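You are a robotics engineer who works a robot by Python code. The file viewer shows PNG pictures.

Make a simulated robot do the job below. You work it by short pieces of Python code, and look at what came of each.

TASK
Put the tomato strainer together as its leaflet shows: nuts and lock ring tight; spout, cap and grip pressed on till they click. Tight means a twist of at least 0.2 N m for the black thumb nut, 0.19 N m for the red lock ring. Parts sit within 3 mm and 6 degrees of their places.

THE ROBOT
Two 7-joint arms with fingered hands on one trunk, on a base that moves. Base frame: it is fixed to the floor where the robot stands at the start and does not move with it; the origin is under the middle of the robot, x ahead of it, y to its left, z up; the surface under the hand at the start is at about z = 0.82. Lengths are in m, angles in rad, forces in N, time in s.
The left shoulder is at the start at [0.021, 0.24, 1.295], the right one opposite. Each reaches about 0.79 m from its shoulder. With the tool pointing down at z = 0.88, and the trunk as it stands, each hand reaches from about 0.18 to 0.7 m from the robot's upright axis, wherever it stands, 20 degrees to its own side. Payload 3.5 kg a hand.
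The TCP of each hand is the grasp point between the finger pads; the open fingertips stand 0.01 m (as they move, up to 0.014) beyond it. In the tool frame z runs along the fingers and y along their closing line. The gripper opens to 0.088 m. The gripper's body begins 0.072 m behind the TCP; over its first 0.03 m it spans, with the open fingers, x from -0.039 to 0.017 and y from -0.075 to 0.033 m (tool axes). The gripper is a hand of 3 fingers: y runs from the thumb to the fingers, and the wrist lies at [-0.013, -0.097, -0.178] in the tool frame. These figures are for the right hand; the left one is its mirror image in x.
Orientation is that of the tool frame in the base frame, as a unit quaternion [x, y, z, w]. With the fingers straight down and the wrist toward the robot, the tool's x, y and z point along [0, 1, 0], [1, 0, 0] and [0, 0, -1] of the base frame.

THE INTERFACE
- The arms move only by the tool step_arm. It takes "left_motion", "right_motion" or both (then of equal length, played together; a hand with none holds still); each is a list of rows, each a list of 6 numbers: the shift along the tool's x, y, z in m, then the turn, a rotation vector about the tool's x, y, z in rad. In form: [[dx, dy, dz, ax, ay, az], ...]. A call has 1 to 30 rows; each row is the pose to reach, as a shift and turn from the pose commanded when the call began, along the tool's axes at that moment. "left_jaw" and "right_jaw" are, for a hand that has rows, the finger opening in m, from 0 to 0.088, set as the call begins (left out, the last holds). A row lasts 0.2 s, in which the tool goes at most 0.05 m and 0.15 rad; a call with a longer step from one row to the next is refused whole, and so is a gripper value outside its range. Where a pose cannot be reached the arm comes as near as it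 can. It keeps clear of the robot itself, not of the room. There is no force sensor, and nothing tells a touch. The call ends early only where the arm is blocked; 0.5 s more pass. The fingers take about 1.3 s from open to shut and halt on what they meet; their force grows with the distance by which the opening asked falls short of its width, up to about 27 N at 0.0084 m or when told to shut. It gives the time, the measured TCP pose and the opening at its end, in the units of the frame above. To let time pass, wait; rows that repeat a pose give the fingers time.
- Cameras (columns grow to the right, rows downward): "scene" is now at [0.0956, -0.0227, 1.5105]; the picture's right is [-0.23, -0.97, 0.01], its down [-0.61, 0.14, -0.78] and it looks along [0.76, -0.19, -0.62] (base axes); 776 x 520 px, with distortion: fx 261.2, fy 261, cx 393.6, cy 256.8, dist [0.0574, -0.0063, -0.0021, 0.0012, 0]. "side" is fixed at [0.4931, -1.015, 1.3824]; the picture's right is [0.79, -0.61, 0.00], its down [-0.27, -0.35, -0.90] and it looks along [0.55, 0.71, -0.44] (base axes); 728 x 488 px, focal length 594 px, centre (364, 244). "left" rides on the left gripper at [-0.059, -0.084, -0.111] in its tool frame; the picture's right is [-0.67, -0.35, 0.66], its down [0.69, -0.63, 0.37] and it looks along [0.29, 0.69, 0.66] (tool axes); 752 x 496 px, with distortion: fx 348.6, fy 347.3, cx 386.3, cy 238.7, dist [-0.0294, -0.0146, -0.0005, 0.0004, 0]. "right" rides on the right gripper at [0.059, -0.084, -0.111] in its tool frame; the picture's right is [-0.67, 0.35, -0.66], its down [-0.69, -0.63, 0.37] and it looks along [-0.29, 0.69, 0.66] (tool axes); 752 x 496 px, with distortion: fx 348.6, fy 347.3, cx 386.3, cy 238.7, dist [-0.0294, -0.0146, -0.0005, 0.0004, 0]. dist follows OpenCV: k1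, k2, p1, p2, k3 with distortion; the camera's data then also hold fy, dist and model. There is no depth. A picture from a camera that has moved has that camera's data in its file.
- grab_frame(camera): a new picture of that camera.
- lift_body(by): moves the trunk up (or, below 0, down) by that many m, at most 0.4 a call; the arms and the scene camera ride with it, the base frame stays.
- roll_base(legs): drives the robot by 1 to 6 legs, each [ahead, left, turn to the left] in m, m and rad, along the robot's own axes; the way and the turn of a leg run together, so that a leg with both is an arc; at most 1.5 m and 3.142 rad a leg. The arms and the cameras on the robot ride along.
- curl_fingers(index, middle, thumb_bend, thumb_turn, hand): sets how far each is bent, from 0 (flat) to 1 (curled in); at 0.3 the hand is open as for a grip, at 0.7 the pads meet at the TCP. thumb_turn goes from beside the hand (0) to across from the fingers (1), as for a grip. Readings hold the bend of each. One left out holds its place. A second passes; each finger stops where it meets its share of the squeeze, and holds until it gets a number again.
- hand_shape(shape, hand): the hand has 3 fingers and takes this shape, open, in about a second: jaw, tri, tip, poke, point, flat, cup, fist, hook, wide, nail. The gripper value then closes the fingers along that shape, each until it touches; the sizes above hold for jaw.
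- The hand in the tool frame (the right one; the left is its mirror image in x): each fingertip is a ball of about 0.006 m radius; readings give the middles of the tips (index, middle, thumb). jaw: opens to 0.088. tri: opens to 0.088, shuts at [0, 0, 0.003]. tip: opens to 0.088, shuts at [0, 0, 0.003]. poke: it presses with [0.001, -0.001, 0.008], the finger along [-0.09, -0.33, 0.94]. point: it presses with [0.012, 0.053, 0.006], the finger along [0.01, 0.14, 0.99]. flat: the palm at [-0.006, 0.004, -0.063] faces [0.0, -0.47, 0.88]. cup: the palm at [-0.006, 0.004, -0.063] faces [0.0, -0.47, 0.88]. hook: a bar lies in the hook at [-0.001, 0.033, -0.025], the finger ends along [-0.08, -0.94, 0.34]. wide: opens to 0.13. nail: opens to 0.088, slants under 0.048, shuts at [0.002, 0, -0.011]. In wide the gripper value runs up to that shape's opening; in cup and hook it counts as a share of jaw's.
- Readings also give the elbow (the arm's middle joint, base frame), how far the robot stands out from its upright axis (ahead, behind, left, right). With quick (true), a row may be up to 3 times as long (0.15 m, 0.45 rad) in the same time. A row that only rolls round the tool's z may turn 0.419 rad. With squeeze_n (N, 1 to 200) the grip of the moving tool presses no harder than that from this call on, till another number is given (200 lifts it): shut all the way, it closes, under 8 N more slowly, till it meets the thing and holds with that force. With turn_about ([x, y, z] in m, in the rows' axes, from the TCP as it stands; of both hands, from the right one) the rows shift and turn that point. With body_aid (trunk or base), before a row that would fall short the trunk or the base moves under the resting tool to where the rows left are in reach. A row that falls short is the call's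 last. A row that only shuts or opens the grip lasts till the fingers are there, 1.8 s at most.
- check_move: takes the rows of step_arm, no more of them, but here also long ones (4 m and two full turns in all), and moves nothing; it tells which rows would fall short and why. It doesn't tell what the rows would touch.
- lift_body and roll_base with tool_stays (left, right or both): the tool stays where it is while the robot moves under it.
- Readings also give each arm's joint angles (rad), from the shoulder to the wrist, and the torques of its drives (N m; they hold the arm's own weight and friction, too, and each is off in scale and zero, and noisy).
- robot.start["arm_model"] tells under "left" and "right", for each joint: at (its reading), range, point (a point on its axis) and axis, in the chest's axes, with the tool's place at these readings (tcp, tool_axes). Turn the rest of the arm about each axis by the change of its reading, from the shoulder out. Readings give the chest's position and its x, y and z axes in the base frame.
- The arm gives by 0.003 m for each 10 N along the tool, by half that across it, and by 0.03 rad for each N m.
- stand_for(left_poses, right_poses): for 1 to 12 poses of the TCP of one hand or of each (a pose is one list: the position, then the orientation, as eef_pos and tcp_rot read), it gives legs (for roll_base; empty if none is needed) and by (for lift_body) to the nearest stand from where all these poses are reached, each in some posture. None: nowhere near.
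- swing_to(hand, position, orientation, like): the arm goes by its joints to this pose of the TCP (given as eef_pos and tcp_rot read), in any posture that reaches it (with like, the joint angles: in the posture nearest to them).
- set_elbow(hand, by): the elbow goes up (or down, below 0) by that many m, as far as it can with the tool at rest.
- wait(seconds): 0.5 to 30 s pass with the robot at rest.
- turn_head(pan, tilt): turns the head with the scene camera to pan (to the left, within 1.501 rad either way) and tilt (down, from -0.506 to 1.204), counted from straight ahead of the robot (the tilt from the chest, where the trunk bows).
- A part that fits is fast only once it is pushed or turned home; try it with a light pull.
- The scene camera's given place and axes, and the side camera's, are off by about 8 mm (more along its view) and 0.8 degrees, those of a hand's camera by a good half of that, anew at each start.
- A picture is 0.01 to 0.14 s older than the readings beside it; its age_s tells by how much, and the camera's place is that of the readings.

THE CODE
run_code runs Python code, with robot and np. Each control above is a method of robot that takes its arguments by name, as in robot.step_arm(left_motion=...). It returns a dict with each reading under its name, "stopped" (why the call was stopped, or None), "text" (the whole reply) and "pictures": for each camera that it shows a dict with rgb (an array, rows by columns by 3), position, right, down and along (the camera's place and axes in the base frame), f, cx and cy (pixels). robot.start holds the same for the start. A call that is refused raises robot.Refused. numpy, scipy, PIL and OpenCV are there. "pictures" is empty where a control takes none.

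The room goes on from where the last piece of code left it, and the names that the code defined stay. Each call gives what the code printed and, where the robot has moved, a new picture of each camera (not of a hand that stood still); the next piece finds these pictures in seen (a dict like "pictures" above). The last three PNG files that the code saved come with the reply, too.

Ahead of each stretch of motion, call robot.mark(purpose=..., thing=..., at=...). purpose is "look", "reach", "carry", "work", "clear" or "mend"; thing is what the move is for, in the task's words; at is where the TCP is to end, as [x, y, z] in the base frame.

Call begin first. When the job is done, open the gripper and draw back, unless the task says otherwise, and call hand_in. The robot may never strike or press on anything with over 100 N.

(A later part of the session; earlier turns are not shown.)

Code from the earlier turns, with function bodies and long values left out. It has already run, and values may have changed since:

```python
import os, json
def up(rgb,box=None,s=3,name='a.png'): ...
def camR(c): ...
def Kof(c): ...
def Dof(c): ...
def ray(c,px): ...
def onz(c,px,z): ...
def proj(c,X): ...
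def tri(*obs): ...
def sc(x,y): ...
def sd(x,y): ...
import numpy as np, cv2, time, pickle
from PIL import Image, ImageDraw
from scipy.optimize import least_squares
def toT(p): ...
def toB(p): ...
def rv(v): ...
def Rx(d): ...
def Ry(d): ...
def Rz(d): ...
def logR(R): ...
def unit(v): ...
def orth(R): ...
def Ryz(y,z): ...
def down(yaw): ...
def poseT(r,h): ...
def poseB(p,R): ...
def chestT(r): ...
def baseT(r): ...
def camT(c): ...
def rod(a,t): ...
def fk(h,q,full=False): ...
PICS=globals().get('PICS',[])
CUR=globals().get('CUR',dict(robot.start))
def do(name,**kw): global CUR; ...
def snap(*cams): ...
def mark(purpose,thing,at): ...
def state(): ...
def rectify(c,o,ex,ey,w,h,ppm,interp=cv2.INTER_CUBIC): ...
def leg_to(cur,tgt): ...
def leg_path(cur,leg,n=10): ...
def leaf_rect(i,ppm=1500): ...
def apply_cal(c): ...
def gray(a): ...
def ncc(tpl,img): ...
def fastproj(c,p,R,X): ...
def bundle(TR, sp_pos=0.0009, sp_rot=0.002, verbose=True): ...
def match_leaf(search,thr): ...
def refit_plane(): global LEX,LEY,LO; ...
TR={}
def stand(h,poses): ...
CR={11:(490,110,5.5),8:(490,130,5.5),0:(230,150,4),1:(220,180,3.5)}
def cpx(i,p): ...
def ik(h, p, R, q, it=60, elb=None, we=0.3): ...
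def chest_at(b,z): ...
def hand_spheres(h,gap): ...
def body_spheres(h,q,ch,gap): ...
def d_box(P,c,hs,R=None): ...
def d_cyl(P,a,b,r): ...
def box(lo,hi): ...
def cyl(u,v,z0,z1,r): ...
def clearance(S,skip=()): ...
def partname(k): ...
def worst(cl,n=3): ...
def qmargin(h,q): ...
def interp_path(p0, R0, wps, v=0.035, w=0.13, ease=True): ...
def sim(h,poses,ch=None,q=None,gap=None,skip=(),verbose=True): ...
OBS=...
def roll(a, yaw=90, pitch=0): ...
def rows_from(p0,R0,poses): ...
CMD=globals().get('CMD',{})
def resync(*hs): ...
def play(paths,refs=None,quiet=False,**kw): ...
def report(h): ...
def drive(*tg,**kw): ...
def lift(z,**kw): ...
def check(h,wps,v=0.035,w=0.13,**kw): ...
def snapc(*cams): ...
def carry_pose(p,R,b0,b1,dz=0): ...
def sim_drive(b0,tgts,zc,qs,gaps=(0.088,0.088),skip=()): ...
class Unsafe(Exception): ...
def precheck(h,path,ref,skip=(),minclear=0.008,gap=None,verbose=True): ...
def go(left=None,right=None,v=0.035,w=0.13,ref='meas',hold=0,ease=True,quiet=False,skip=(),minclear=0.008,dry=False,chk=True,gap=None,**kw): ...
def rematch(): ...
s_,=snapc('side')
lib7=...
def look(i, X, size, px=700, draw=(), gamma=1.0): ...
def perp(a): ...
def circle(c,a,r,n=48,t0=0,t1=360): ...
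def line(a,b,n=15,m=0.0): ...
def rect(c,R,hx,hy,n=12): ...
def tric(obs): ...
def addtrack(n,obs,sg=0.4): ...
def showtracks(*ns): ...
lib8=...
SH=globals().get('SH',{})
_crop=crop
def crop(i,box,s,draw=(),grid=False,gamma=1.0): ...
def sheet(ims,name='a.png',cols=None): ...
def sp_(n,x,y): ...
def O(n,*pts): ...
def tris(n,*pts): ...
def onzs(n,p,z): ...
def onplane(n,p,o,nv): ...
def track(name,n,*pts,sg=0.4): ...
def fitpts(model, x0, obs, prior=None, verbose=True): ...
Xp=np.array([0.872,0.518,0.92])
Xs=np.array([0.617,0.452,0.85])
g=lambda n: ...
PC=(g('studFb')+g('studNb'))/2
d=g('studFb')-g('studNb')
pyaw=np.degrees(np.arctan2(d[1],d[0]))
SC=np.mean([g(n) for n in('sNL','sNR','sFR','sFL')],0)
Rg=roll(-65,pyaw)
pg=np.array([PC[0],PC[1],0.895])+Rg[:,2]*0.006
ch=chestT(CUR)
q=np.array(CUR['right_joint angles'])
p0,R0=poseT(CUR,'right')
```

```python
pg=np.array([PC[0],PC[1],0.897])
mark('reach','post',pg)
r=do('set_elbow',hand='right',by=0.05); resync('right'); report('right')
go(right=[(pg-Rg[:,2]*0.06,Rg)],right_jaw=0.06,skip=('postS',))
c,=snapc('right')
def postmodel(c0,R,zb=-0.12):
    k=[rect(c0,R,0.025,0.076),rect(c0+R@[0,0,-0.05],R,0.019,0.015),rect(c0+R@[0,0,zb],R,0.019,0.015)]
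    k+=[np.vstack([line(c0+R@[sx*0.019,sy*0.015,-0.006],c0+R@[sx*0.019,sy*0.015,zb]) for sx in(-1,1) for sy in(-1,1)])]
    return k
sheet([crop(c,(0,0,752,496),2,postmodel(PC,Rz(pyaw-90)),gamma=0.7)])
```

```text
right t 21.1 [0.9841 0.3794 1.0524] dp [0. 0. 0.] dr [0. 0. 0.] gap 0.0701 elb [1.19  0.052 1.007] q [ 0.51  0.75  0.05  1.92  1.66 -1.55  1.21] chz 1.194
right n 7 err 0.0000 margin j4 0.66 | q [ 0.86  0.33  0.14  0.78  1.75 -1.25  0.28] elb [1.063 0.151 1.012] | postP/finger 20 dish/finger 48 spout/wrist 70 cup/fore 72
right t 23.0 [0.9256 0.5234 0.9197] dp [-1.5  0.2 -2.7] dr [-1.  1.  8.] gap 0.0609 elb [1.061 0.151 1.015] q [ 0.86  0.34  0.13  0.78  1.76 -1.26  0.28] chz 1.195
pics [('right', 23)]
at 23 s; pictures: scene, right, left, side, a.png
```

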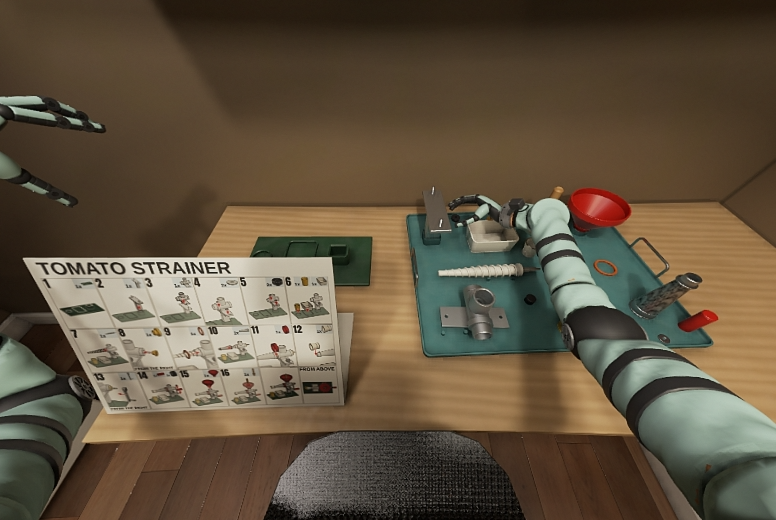

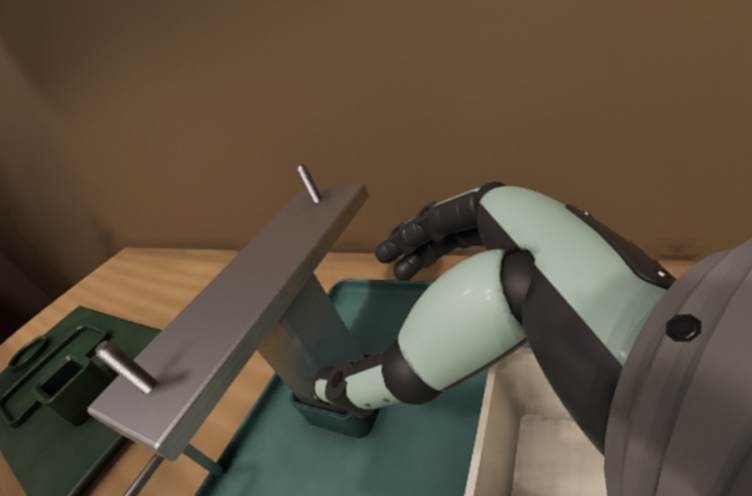

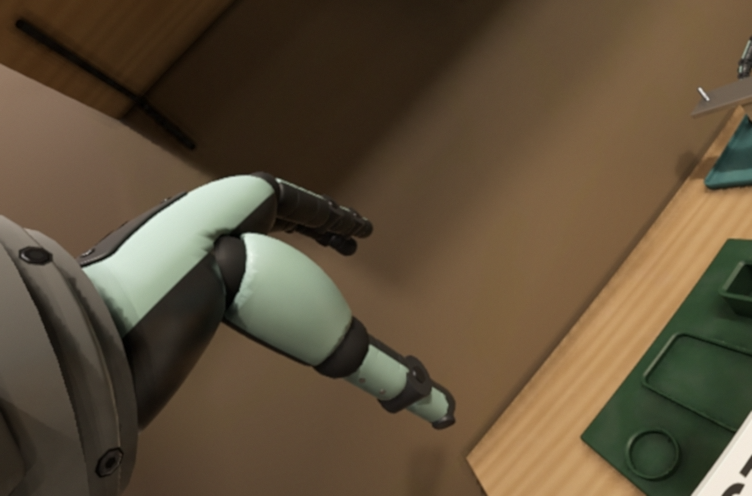

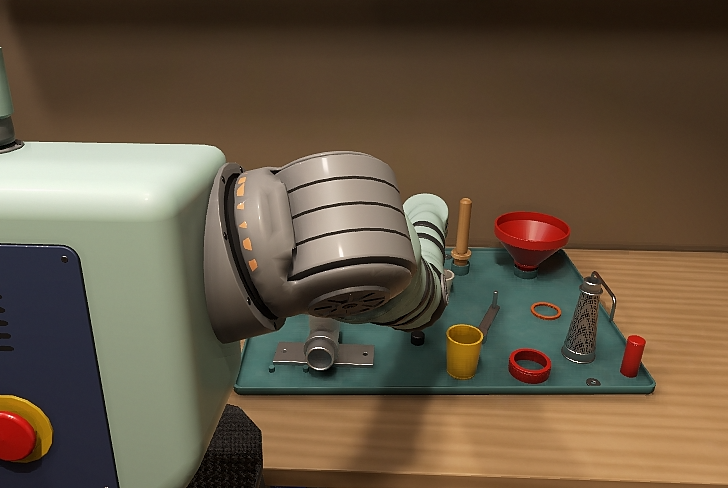

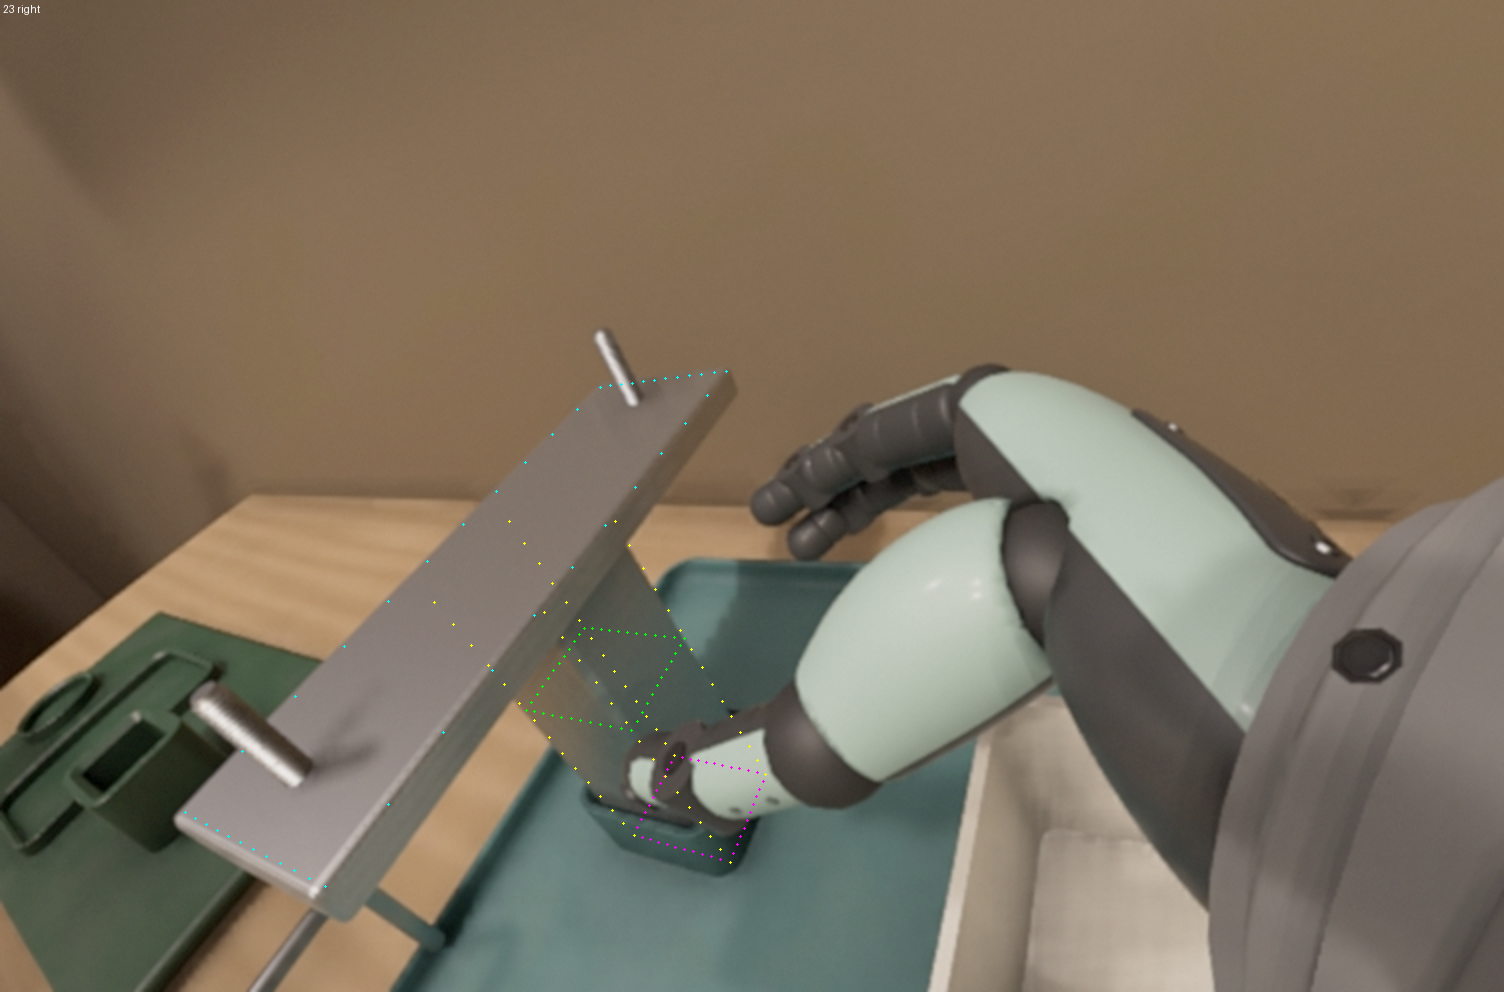

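```python
track('studF','a',(602,333)); track('studN','a',(207,697)); track('studFb','a',(633,401)); track('studNb','a',(300,776))
track('plFR','a',(729,372)); track('plNR','a',(320,893)); track('plNL','a',(177,817))
track('sNL','a',(82,772),sg=0.8); track('sNR','a',(103,792),sg=0.8); track('sFR','a',(164,736),sg=0.8); track('sFL','a',(138,722),sg=0.8)
bundle(TR,0.0005,0.001,verbose=False)
showtracks('studF','studN','studFb','studNb','plFR','plNR','plNL','sNL','sNR','sFR','sFL')
PC=(g('studFb')+g('studNb'))/2; d=g('studFb')-g('studNb'); pyaw=np.degrees(np.arctan2(d[1],d[0])); print(PC,pyaw,np.linalg.norm(d))
pg=np.array([PC[0],PC[1],0.896]); Rg=roll(-65,pyaw)
go(right=[(pg,Rg)],v=0.02,skip=('postS',),minclear=0.004)
c1,=snapc('right')
go(right=[CMD['right']],ref='cmd',chk=False,right_jaw=0.0)
c2,=snapc('right'); print(CUR['right_fingertips'],CUR['right_bend'])
sheet([crop(c,(100,100,520,496),1.9,postmodel(PC,Rz(pyaw-90)),gamma=0.7) for c in(c1,c2)])
```

```text
studF [0.8693 0.5827 0.9681] [0.6 0.8 0.6] {11: 0.3, 8: 0.3, 0: 0.3, 1: 0.8, 21: 0.2, 16: 0.2, 19: 0.2, 23: 0.1}
studN [0.8754 0.4583 0.968 ] [0.5 0.5 0.6] {11: 0.3, 8: 0.4, 0: 0.6, 1: 0.3, 21: 0.4, 16: 0.4, 19: 0.4, 23: 0.2}
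studFb [0.8698 0.581  0.9449] [0.6 0.9 0.7] {21: 0.4, 16: 0.4, 19: 0.3, 23: 1.7}
studNb [0.8756 0.4581 0.9449] [0.6 0.5 0.6] {21: 1.2, 16: 0.5, 19: 0.4, 23: 0.4}
plFR [0.8945 0.5981 0.9438] [0.7 1.1 0.7] {21: 0.7, 16: 1.2, 19: 0.7, 23: 0.3}
plNR [0.9015 0.4453 0.9442] [0.5 0.5 0.6] {21: 0.5, 16: 0.1, 19: 0.3, 23: 0.2}
plNL [0.8508 0.4426 0.9442] [0.6 0.5 0.6] {21: 1.4, 16: 0.3, 19: 0.5, 23: 0.1}
sNL [0.597  0.4313 0.8668] [0.7 0.6 0.8] {21: 0.2, 2: 0.5, 19: 0.6, 1: 0.3, 23: 2.6}
sNR [0.6354 0.4316 0.8674] [0.7 0.6 0.8] {21: 0.4, 2: 0.6, 19: 0.6, 1: 0.3, 23: 1.7}
sFR [0.634  0.4635 0.8657] [0.7 0.7 0.8] {21: 0.3, 2: 0.5, 19: 0.5, 1: 0.7, 23: 2.5}
sFL [0.5951 0.4628 0.8659] [0.7 0.7 0.8] {21: 0.1, 2: 0.8, 19: 0.1, 1: 0.2, 23: 1.9}
[0.8727 0.5196 0.9449] 92.68195528829752 0.12304226538059779
right n 4 err 0.0000 margin j2 0.64 | q [ 0.84  0.24  0.09  0.79  1.67 -1.13  0.23] elb [1.034 0.146 0.999] | postP/finger 8 dish/palm 29 bodyN/fore 48 auger/wrist 51
right t 24.1 [0.8733 0.5187 0.8961] dp [ 0.6 -0.9  0.1] dr [-1. -3.  2.] gap 0.0609 elb [1.038 0.14  0.996] q [ 0.83  0.24  0.09  0.82  1.67 -1.14  0.26] chz 1.195
pics [('right', 24)]
right t 26.0 [0.8736 0.5184 0.8963] dp [ 0.9 -1.1  0.3] dr [-2. -0.  1.] gap 0.0289 elb [1.037 0.142 0.995] q [ 0.82  0.24  0.09  0.83  1.67 -1.14  0.26] chz 1.195
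pics [('right', 25)]
[[0.0044, 0.0188, 0.0041], [-0.0095, 0.0202, 0.003], [-0.0003, -0.0205, 0.0013]] [0.58, 0.57, 0.56, 1.0]
at 26 s; pictures: scene, right, side, a.png
```

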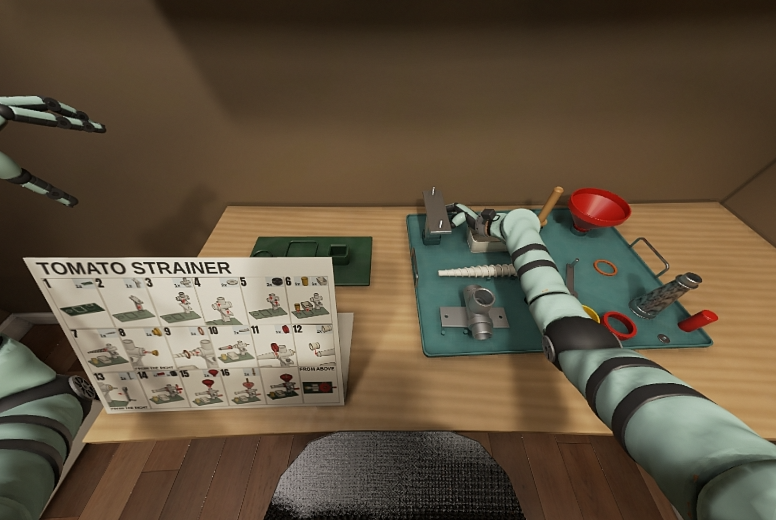

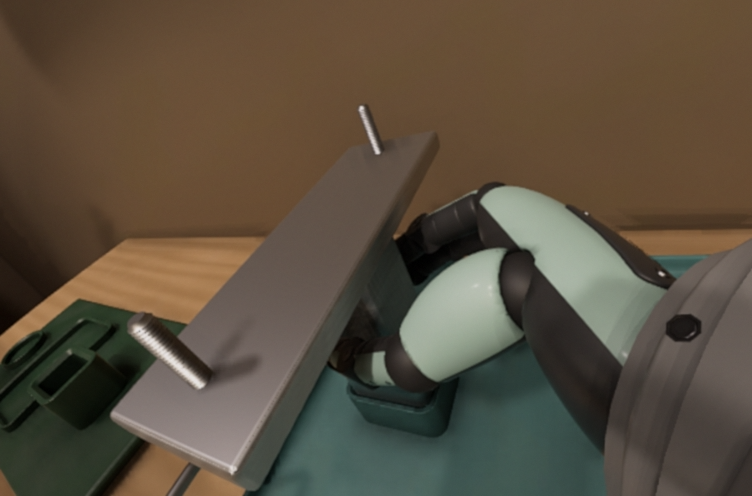

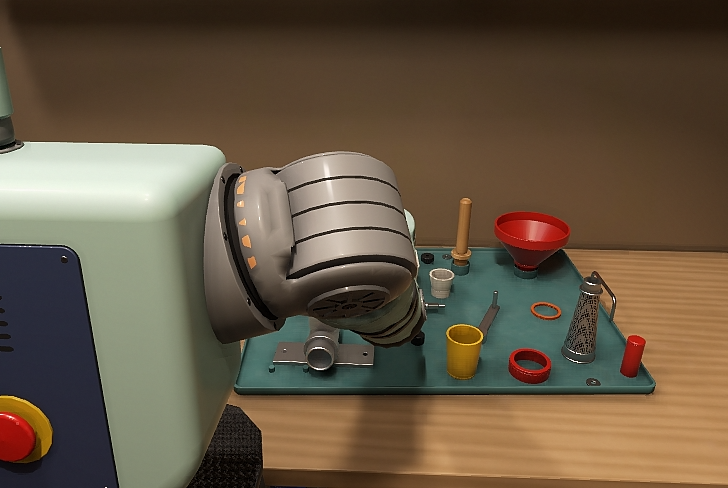

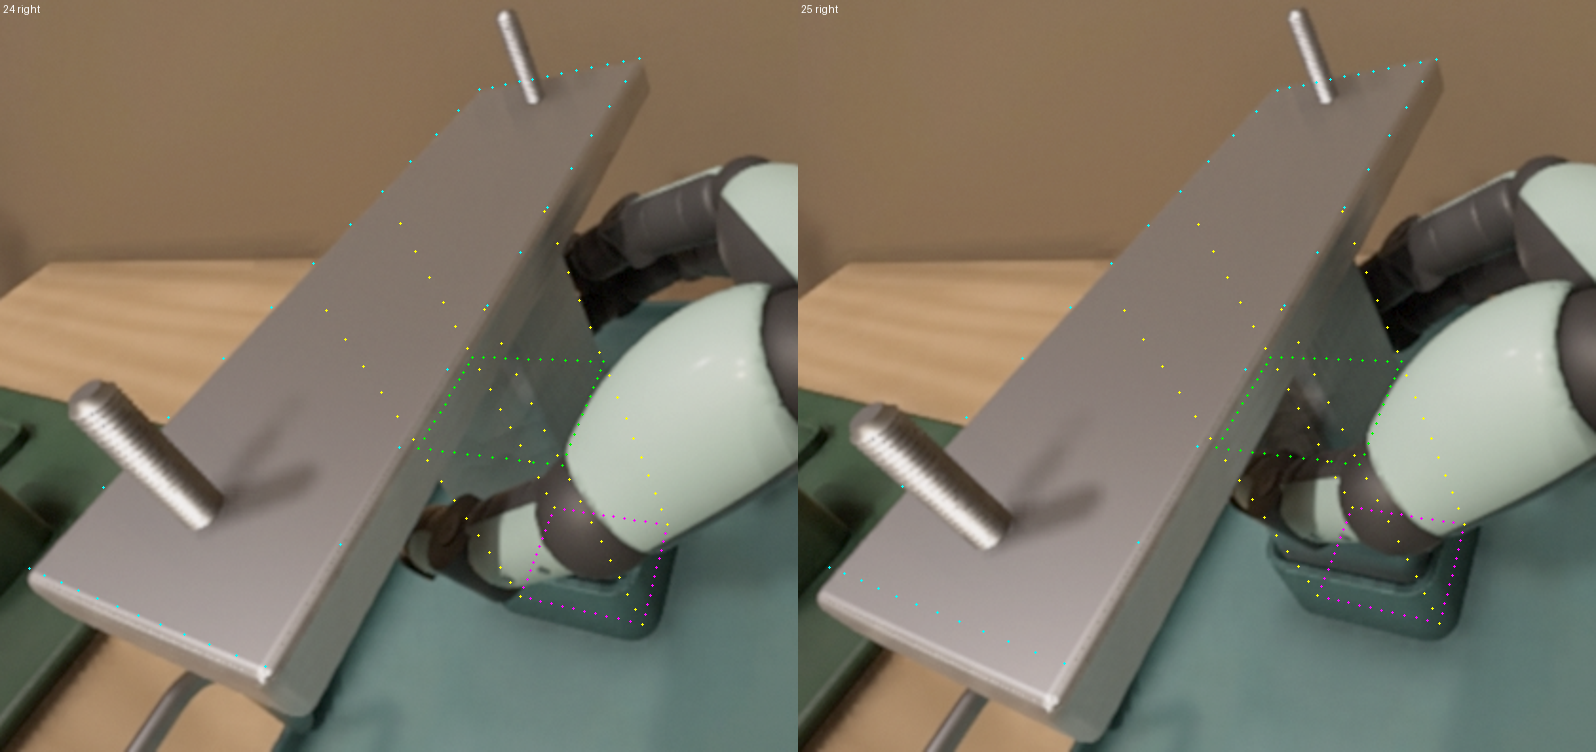

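```python
track('studF','a',(505,15)); track('studN','a',(91,397),sg=0.8); track('plFR','a',(642,60)); track('plNR','a',(266,677),sg=0.8); track('plNL','a',(30,575),sg=0.8); track('plFL','a',(482,90))
bundle(TR,0.0005,0.001,verbose=False); showtracks('studF','studN','plFR','plNR','plNL','plFL')
mark('carry','post',[0.615,0.448,0.902])
R1=roll(-65,90)
go(right=[(pg+[0,0,0.03],Rg),(pg+[0,0,0.075],Rg),(np.array([0.66,0.455,0.972]),R1),(np.array([0.616,0.447,0.952]),R1)],v=0.025,ref='cmd',skip=('post',))
for k in('postS','postP'): OBS.pop(k)
c,c2,c3=snapc('right','left','scene'); print(CUR['right_fingertips'])
sheet([crop(c,(80,80,520,496),2.4,gamma=0.6)])
sheet([look(c3,[0.616,0.447,0.91],0.2,600,gamma=0.6),crop(c2,(600,150,752,350),3,gamma=0.6)],'b.png')
```

```text
studF [0.8691 0.5826 0.9677] [0.5 0.7 0.5] {11: 0.2, 8: 0.2, 0: 0.3, 1: 0.9, 21: 0.2, 16: 0.6, 19: 0.2, 23: 0.2, 24: 0.5}
studN [0.8754 0.4582 0.9679] [0.5 0.5 0.5] {11: 0.3, 8: 0.4, 0: 0.6, 1: 0.3, 21: 0.5, 16: 0.5, 19: 0.3, 23: 0.3, 24: 0.8}
plFR [0.8944 0.5979 0.9444] [0.6 1.  0.6] {21: 0.3, 16: 0.7, 19: 0.9, 23: 1.7, 24: 0.1}
plNR [0.9014 0.4451 0.9441] [0.5 0.5 0.5] {21: 0.7, 16: 0.1, 19: 0.3, 23: 0.3, 24: 3.3}
plNL [0.8507 0.4424 0.9441] [0.5 0.5 0.5] {21: 1.4, 16: 0.3, 19: 0.5, 23: 0.1, 24: 0.1}
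plFL [0.8436 0.5967 0.9441] [0.6 0.9 0.6] {21: 1.2, 16: 0.3, 19: 0.8, 24: 0.3}
right n 15 err 0.0000 margin j2 0.26 | q [ 0.75 -0.14 -0.26  1.23  0.84 -0.82  0.97] elb [0.921 0.103 0.967] | bodyN/fore 33 dish/palm 41 bodyT/fore 51 auger/wrist 63
right t 30.0 [0.6155 0.4465 0.9535] dp [-0.5 -0.5  1.5] dr [-2. -1. -4.] gap 0.0229 elb [0.977 0.139 0.989] q [ 0.86  0.11 -0.62  1.26  0.83 -0.64  1.34] chz 1.195
pics [('right', 26), ('left', 27), ('scene', 28)]
[[0.0067, 0.0179, 0.0034], [-0.0095, 0.0202, 0.003], [0.001, -0.0188, 0.0019]]
at 30 s; pictures: scene, right, side, a.png, b.png
```

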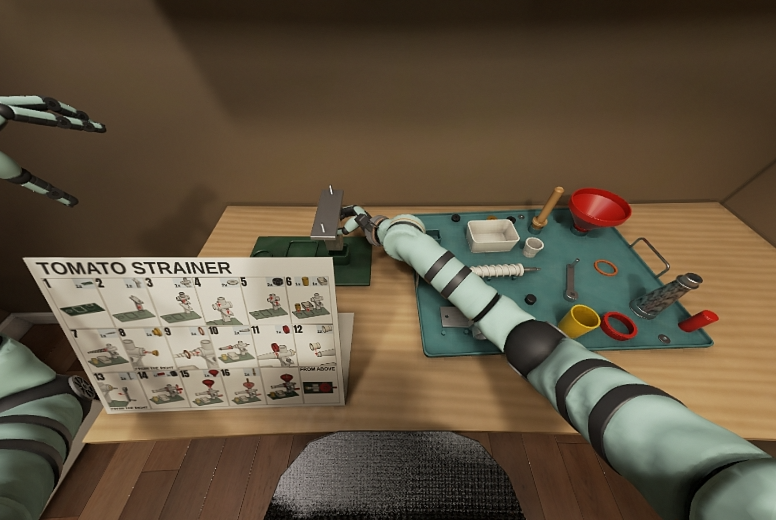

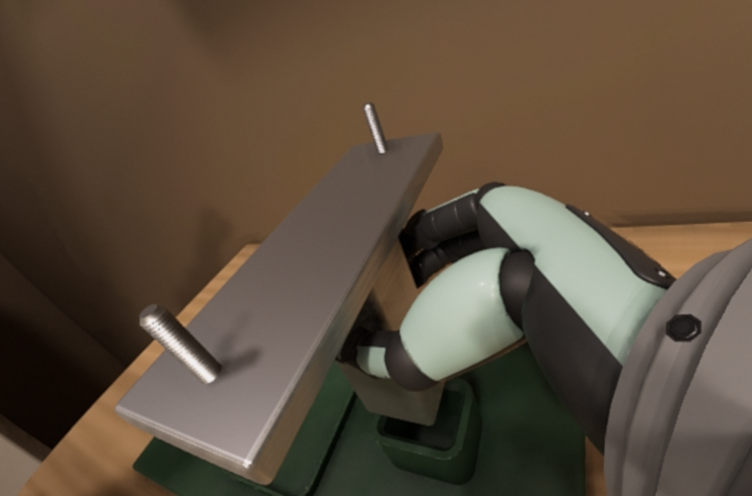

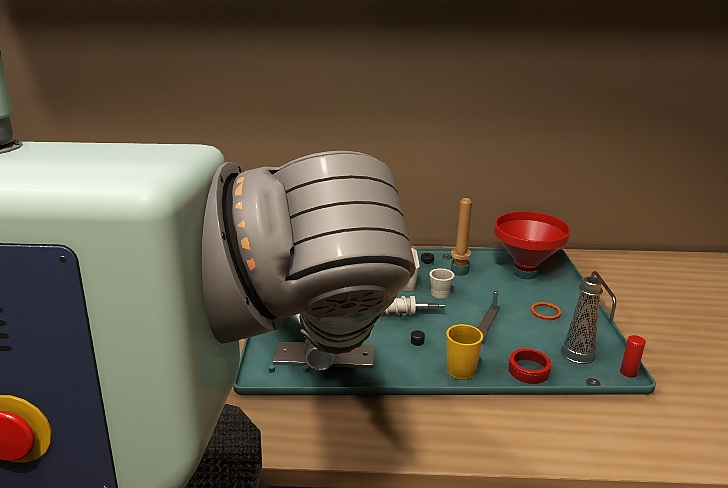

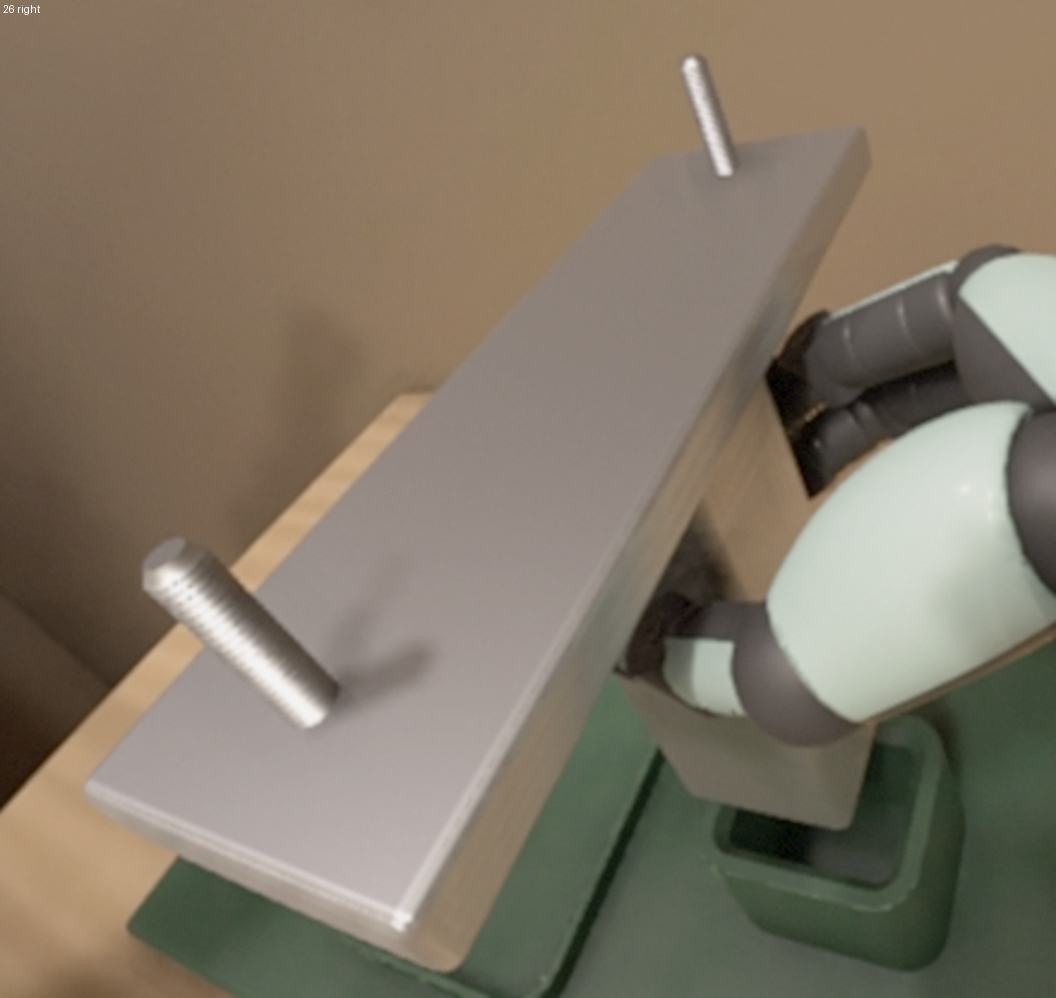

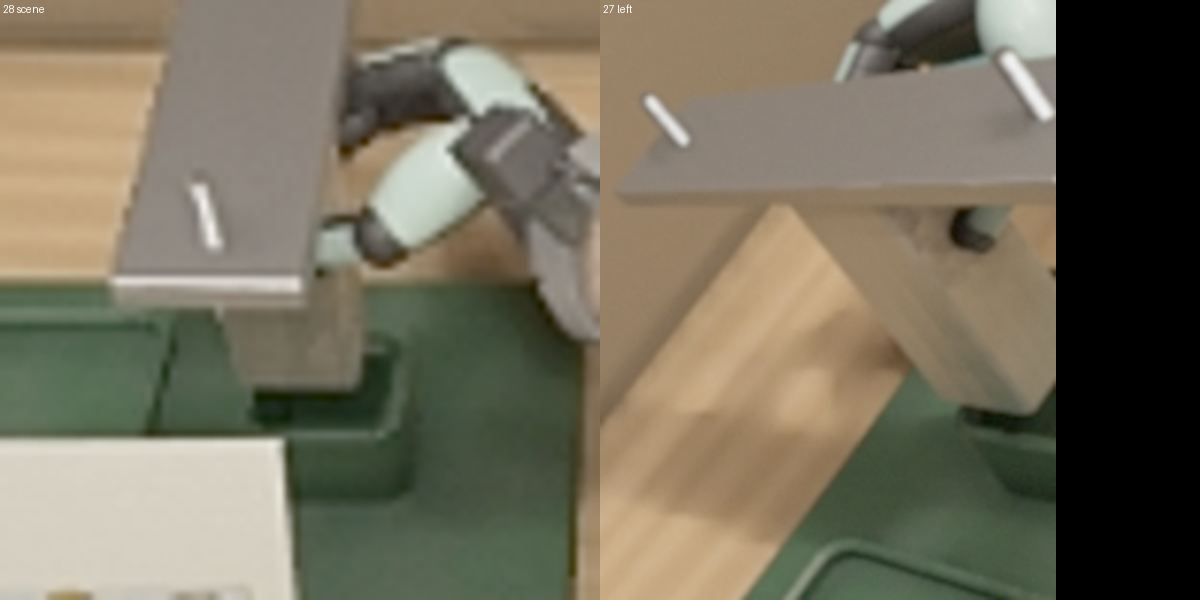

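```python
PC=(g('studF')+g('studN'))/2-[0,0,0.0238]; d=g('studF')-g('studN'); pyaw=np.degrees(np.arctan2(d[1],d[0])); print(PC,pyaw)
PL={n:Rz(pyaw-90).T@(g(n)-PC) for n in('studF','studN','plFR','plNR','plNL','plFL')}; print(PL)
def mpost(x): return {n:x[:3]+rv(x[3:6])@v for n,v in PL.items()}
obs=list(zip(['studF','studN','plFR','plFL','plNL','plNR'],O('a',(693,61),(168,555),(861,128),(655,159),(86,789),(402,921))))+list(zip(['studN','studF','studN','plFL'],O('b',(199,187),(650,98),(1003,55),(617,190))))
xp=fitpts(mpost,[0.616,0.447,1.0,0,0,0],obs); Rp=rv(xp[3:]); print('bottom',xp[:3]+Rp@[0,0,-0.12])
print('bottom edge',tri(*[(PICS[i],u) for i,u in O('a',(850,829))+O('b',(360,388))]),tri(*[(PICS[i],u) for i,u in O('a',(692,796))+O('b',(245,385),(1030,415))]))
sock=np.array([0.6153,0.4474,0.8665])
sheet([look(26,[0.615,0.447,0.87],0.085,900,[rect(sock,np.eye(3),0.0205,0.0165,25),rect(sock,np.eye(3),0.0255,0.0215,25),rect(xp[:3]+Rp@[0,0,-0.12],Rp,0.019,0.015,25)],gamma=0.5),
 look(27,[0.615,0.447,0.89],0.1,700,[rect(sock,np.eye(3),0.0205,0.0165),rect(sock,np.eye(3),0.0255,0.0215),rect(xp[:3]+Rp@[0,0,-0.12],Rp,0.019,0.015)],gamma=0.5)])
```

```text
[0.8722 0.5204 0.944 ] 92.87760175511355
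{'studF': array([0.    , 0.0623, 0.0237]), 'studN': array([ 0.    , -0.0623,  0.0239]), 'plFR': array([0.0261, 0.0763, 0.0004]), 'plNR': array([ 0.0253, -0.0767,  0.0001]), 'plNL': array([-0.0254, -0.0768,  0.0002]), 'plFL': array([-0.0248,  0.0777,  0.0002])}
fit [ 0.6147  0.4482  1.0004  0.0065  0.0224 -0.001 ] sd [0.22 0.09 0.14 2.2  5.09 2.11] res [-1.5  2.2 -0.5  4.3  0.3 -0.2  0.7  0.8 -0.1 -1.7  0.5 -0.  -0.1 -1.1 -1.2 -0.7 -0.5 -1.9 -1.  -1. ]
bottom [0.612  0.449  0.8804]
bottom edge (array([0.6306, 0.4351, 0.8809]), [array([0.2, 0.1]), array([-0., -0.])]) (array([0.592 , 0.4349, 0.8819]), [array([ 1.1, -0.7]), array([-0.4,  0.2]), array([ 0.1, -0.4])])
at 30 s; pictures: a.png
```

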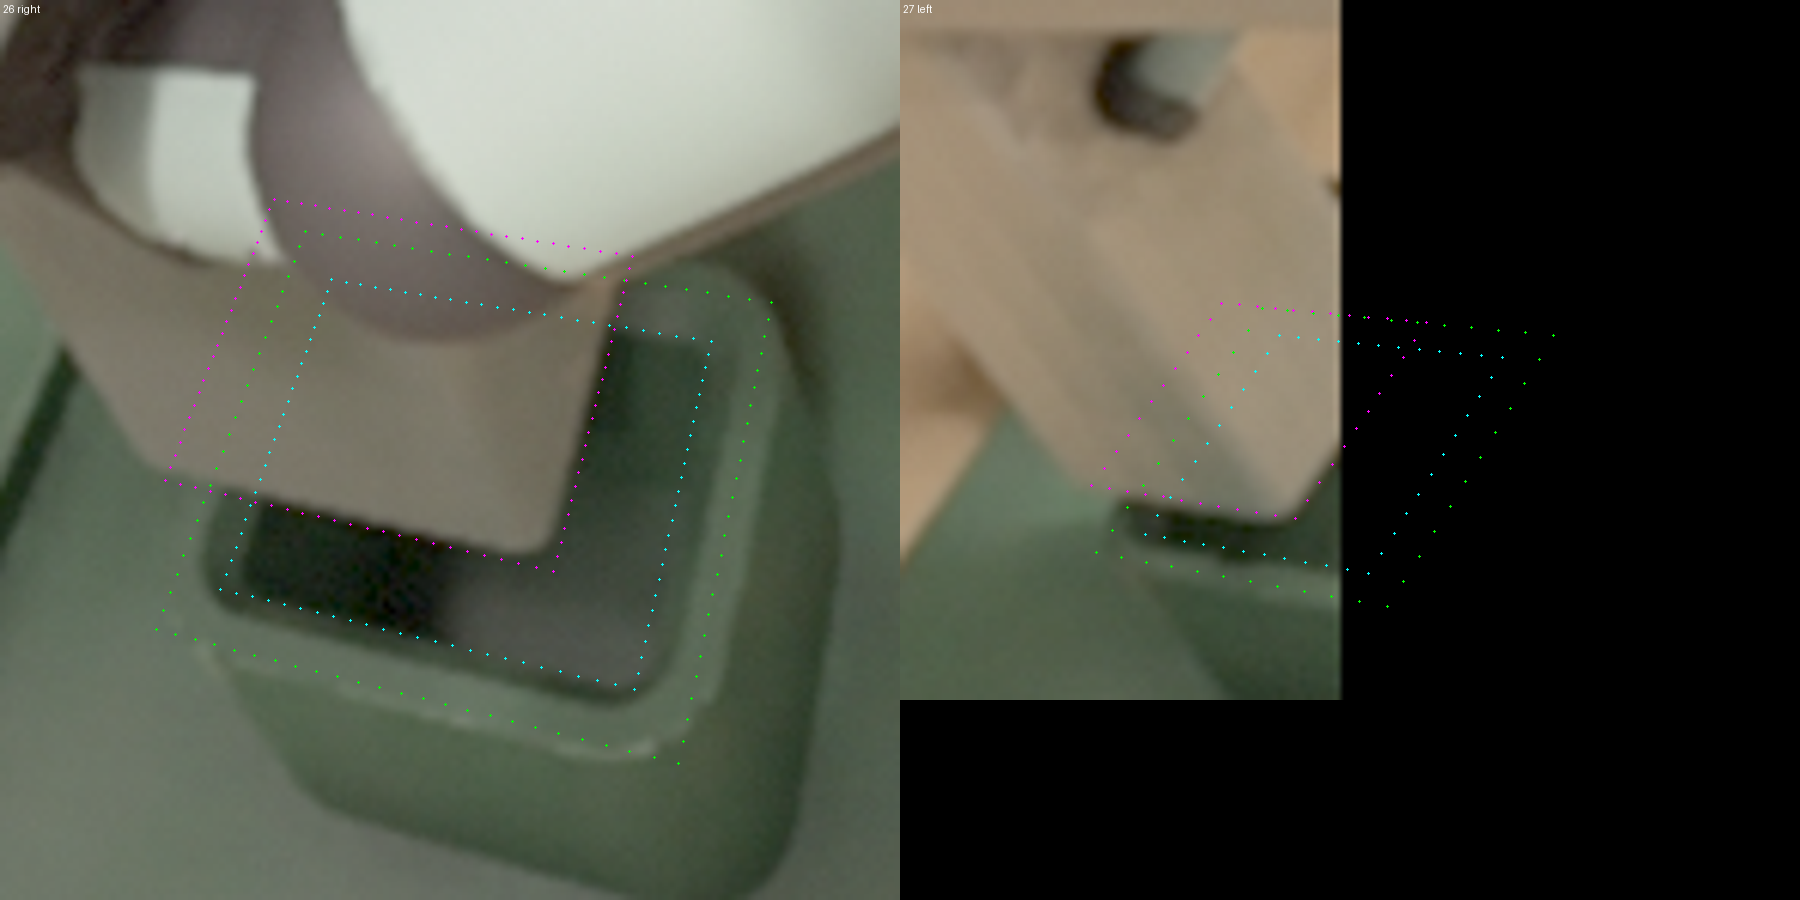

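```python
lib9=r'''
def inhand(h,p,R,rd=None):
    t,T=poseT(rd or CUR,h); return T.T@(np.array(p)-t),T.T@R
def tcp_for(G,p,R):
    T=R@G[1].T; return np.array(p,float)-T@G[0],T
def held(h,G,rd=None):
    t,T=poseT(rd or CUR,h); return t+T@G[0],T@G[1]
def jac_world(h,rd=None):
    rd=rd or CUR; c,C=chestT(rd); p,R,pts,ax=fk(h,np.array(rd[h+'_joint angles']),True)
    return np.r_[C@np.cross(ax,p-pts).T,C@ax.T]
def tq(h): return np.array(CUR[h+'_joint torques'])
def force(h,t0,J=None):
    J=jac_world(h) if J is None else J; w=np.array([1,1,1,1,3,3,3.])
    return np.linalg.lstsq(J[:3].T*w[:,None],(tq(h)-t0)*w,rcond=None)[0]
'''
open('lib9.py','w').write(lib9); exec(lib9)
G=inhand('right',xp[:3]+[-0.0003,0,0],Rp); I3=np.eye(3)
S0=np.array([0.6157,0.4474,0.])
go(right=[tcp_for(G,S0+[0,0,0.994],I3)],v=0.006,chk=False); print(held('right',G)[0]); t0=tq('right'); print(t0)
go(right=[tcp_for(G,S0+[0,0,0.976],I3)],v=0.006,chk=False,ref='cmd'); print(held('right',G)[0],tq('right'),force('right',t0))
c,=snapc('right'); X,R=held('right',G)
sheet([crop(c,(80,80,520,496),1.8,[np.array([X+R@v for v in PL.values()])],gamma=0.6)])
```

```text
right t 30.8 [0.6191 0.4468 0.9467] dp [ 1.3  1.4 -0.4] dr [ 4.  4. -3.] gap 0.0228 elb [0.979 0.134 0.986] q [ 0.85  0.11 -0.63  1.26  0.83 -0.64  1.33] chz 1.195
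[0.6172 0.4486 0.9936]
[15.32 -1.04  4.04  7.07  0.34  1.46  0.18]
right t 32.2 [0.6195 0.4476 0.9328] dp [1.7 2.2 3.7] dr [ 7.  9. -4.] gap 0.0228 elb [0.978 0.136 0.987] q [ 0.85  0.11 -0.64  1.22  0.84 -0.58  1.28] chz 1.195
[0.6178 0.4493 0.9797] [ 7.97  0.12  0.58  1.69 -0.24 -1.14 -0.36] [ -1.4203  -0.0646 -14.3295]
pics [('right', 29)]
at 32 s; pictures: scene, right, side, a.png
```

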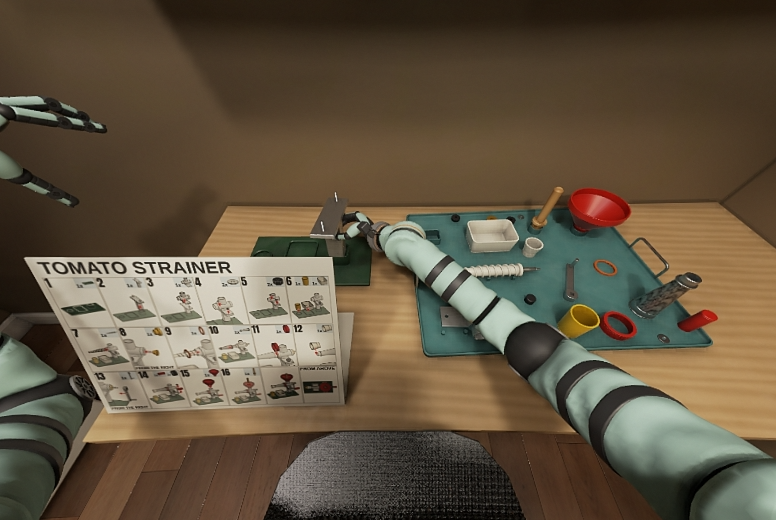

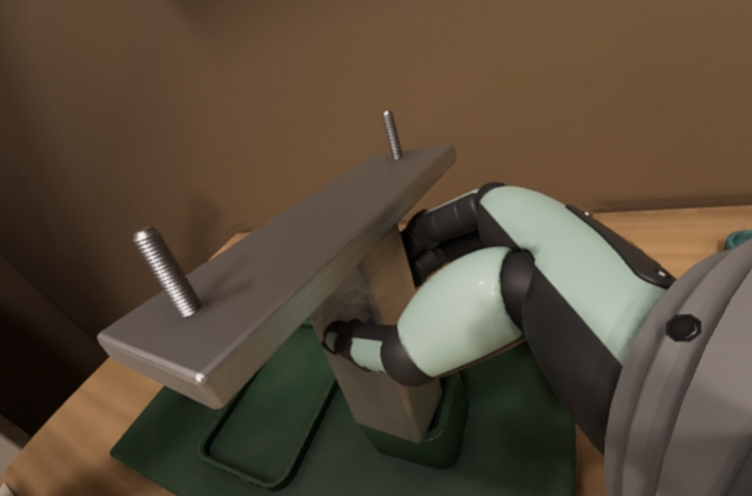

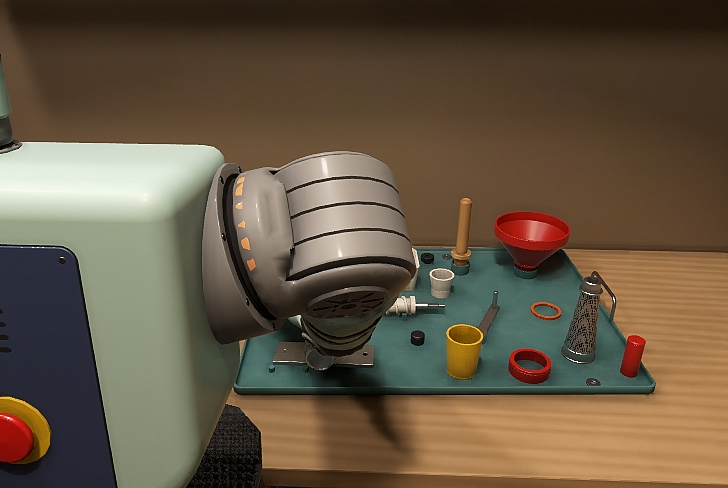

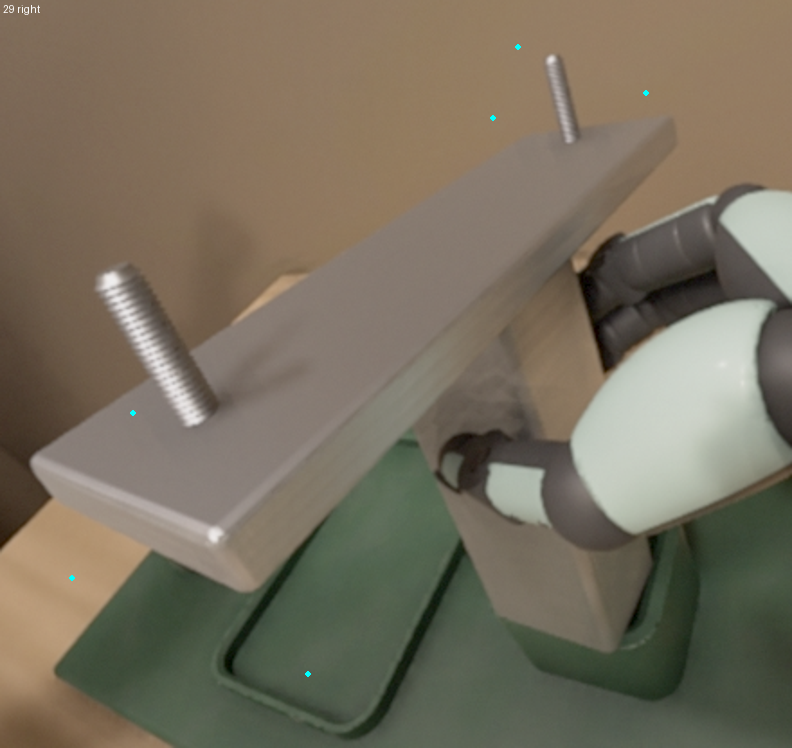

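```python
obs=list(zip(['studF','studN','plFR','plFL','plNL','plNR'],O('a',(554,57),(116,274),(671,116),(528,135),(31,460),(217,534))))
x=fitpts(mpost,[0.616,0.447,0.98,0,0,0],obs); print('bottom',x[:3]+rv(x[3:])@[0,0,-0.12])
mark('mend','post',CMD['right'][0]+[0,0,0.016])
go(right=[(CMD['right'][0]+[0,0,0.017],CMD['right'][1])],v=0.008,chk=False,ref='cmd'); print(force('right',t0),CUR['right_fingertips'])
c,c2,c3=snapc('right','left','scene')
sheet([crop(c,(80,80,520,496),2.2,gamma=0.6)])
sheet([look(c3,[0.616,0.447,0.94],0.22,600,gamma=0.6),crop(c2,(600,150,752,350),3,gamma=0.6)],'b.png')
```

```text
fit [ 0.6174  0.4557  0.9827 -0.1612 -0.0057 -0.0785] sd [0.25 0.14 0.13 1.38 4.69 2.1 ] res [-0.6  1.3 -1.6  0.1  1.5 -0.6 -0.2  0.2  0.2 -1.2  0.6  0.2]
bottom [0.6173 0.4364 0.8643]
right t 33.5 [0.6184 0.4472 0.9451] dp [ 0.7  1.9 -1. ] dr [ 4.  4. -3.] gap 0.0222 elb [0.98  0.136 0.988] q [ 0.85  0.11 -0.62  1.25  0.83 -0.64  1.32] chz 1.194
[ 0.2015 -0.5149 -0.18  ] [[0.0046, 0.0177, 0.0031], [-0.0072, 0.0217, 0.0032], [-0.008, -0.0182, 0.0029]]
pics [('right', 30), ('left', 31), ('scene', 32)]
at 33 s; pictures: scene, right, side, a.png, b.png
```

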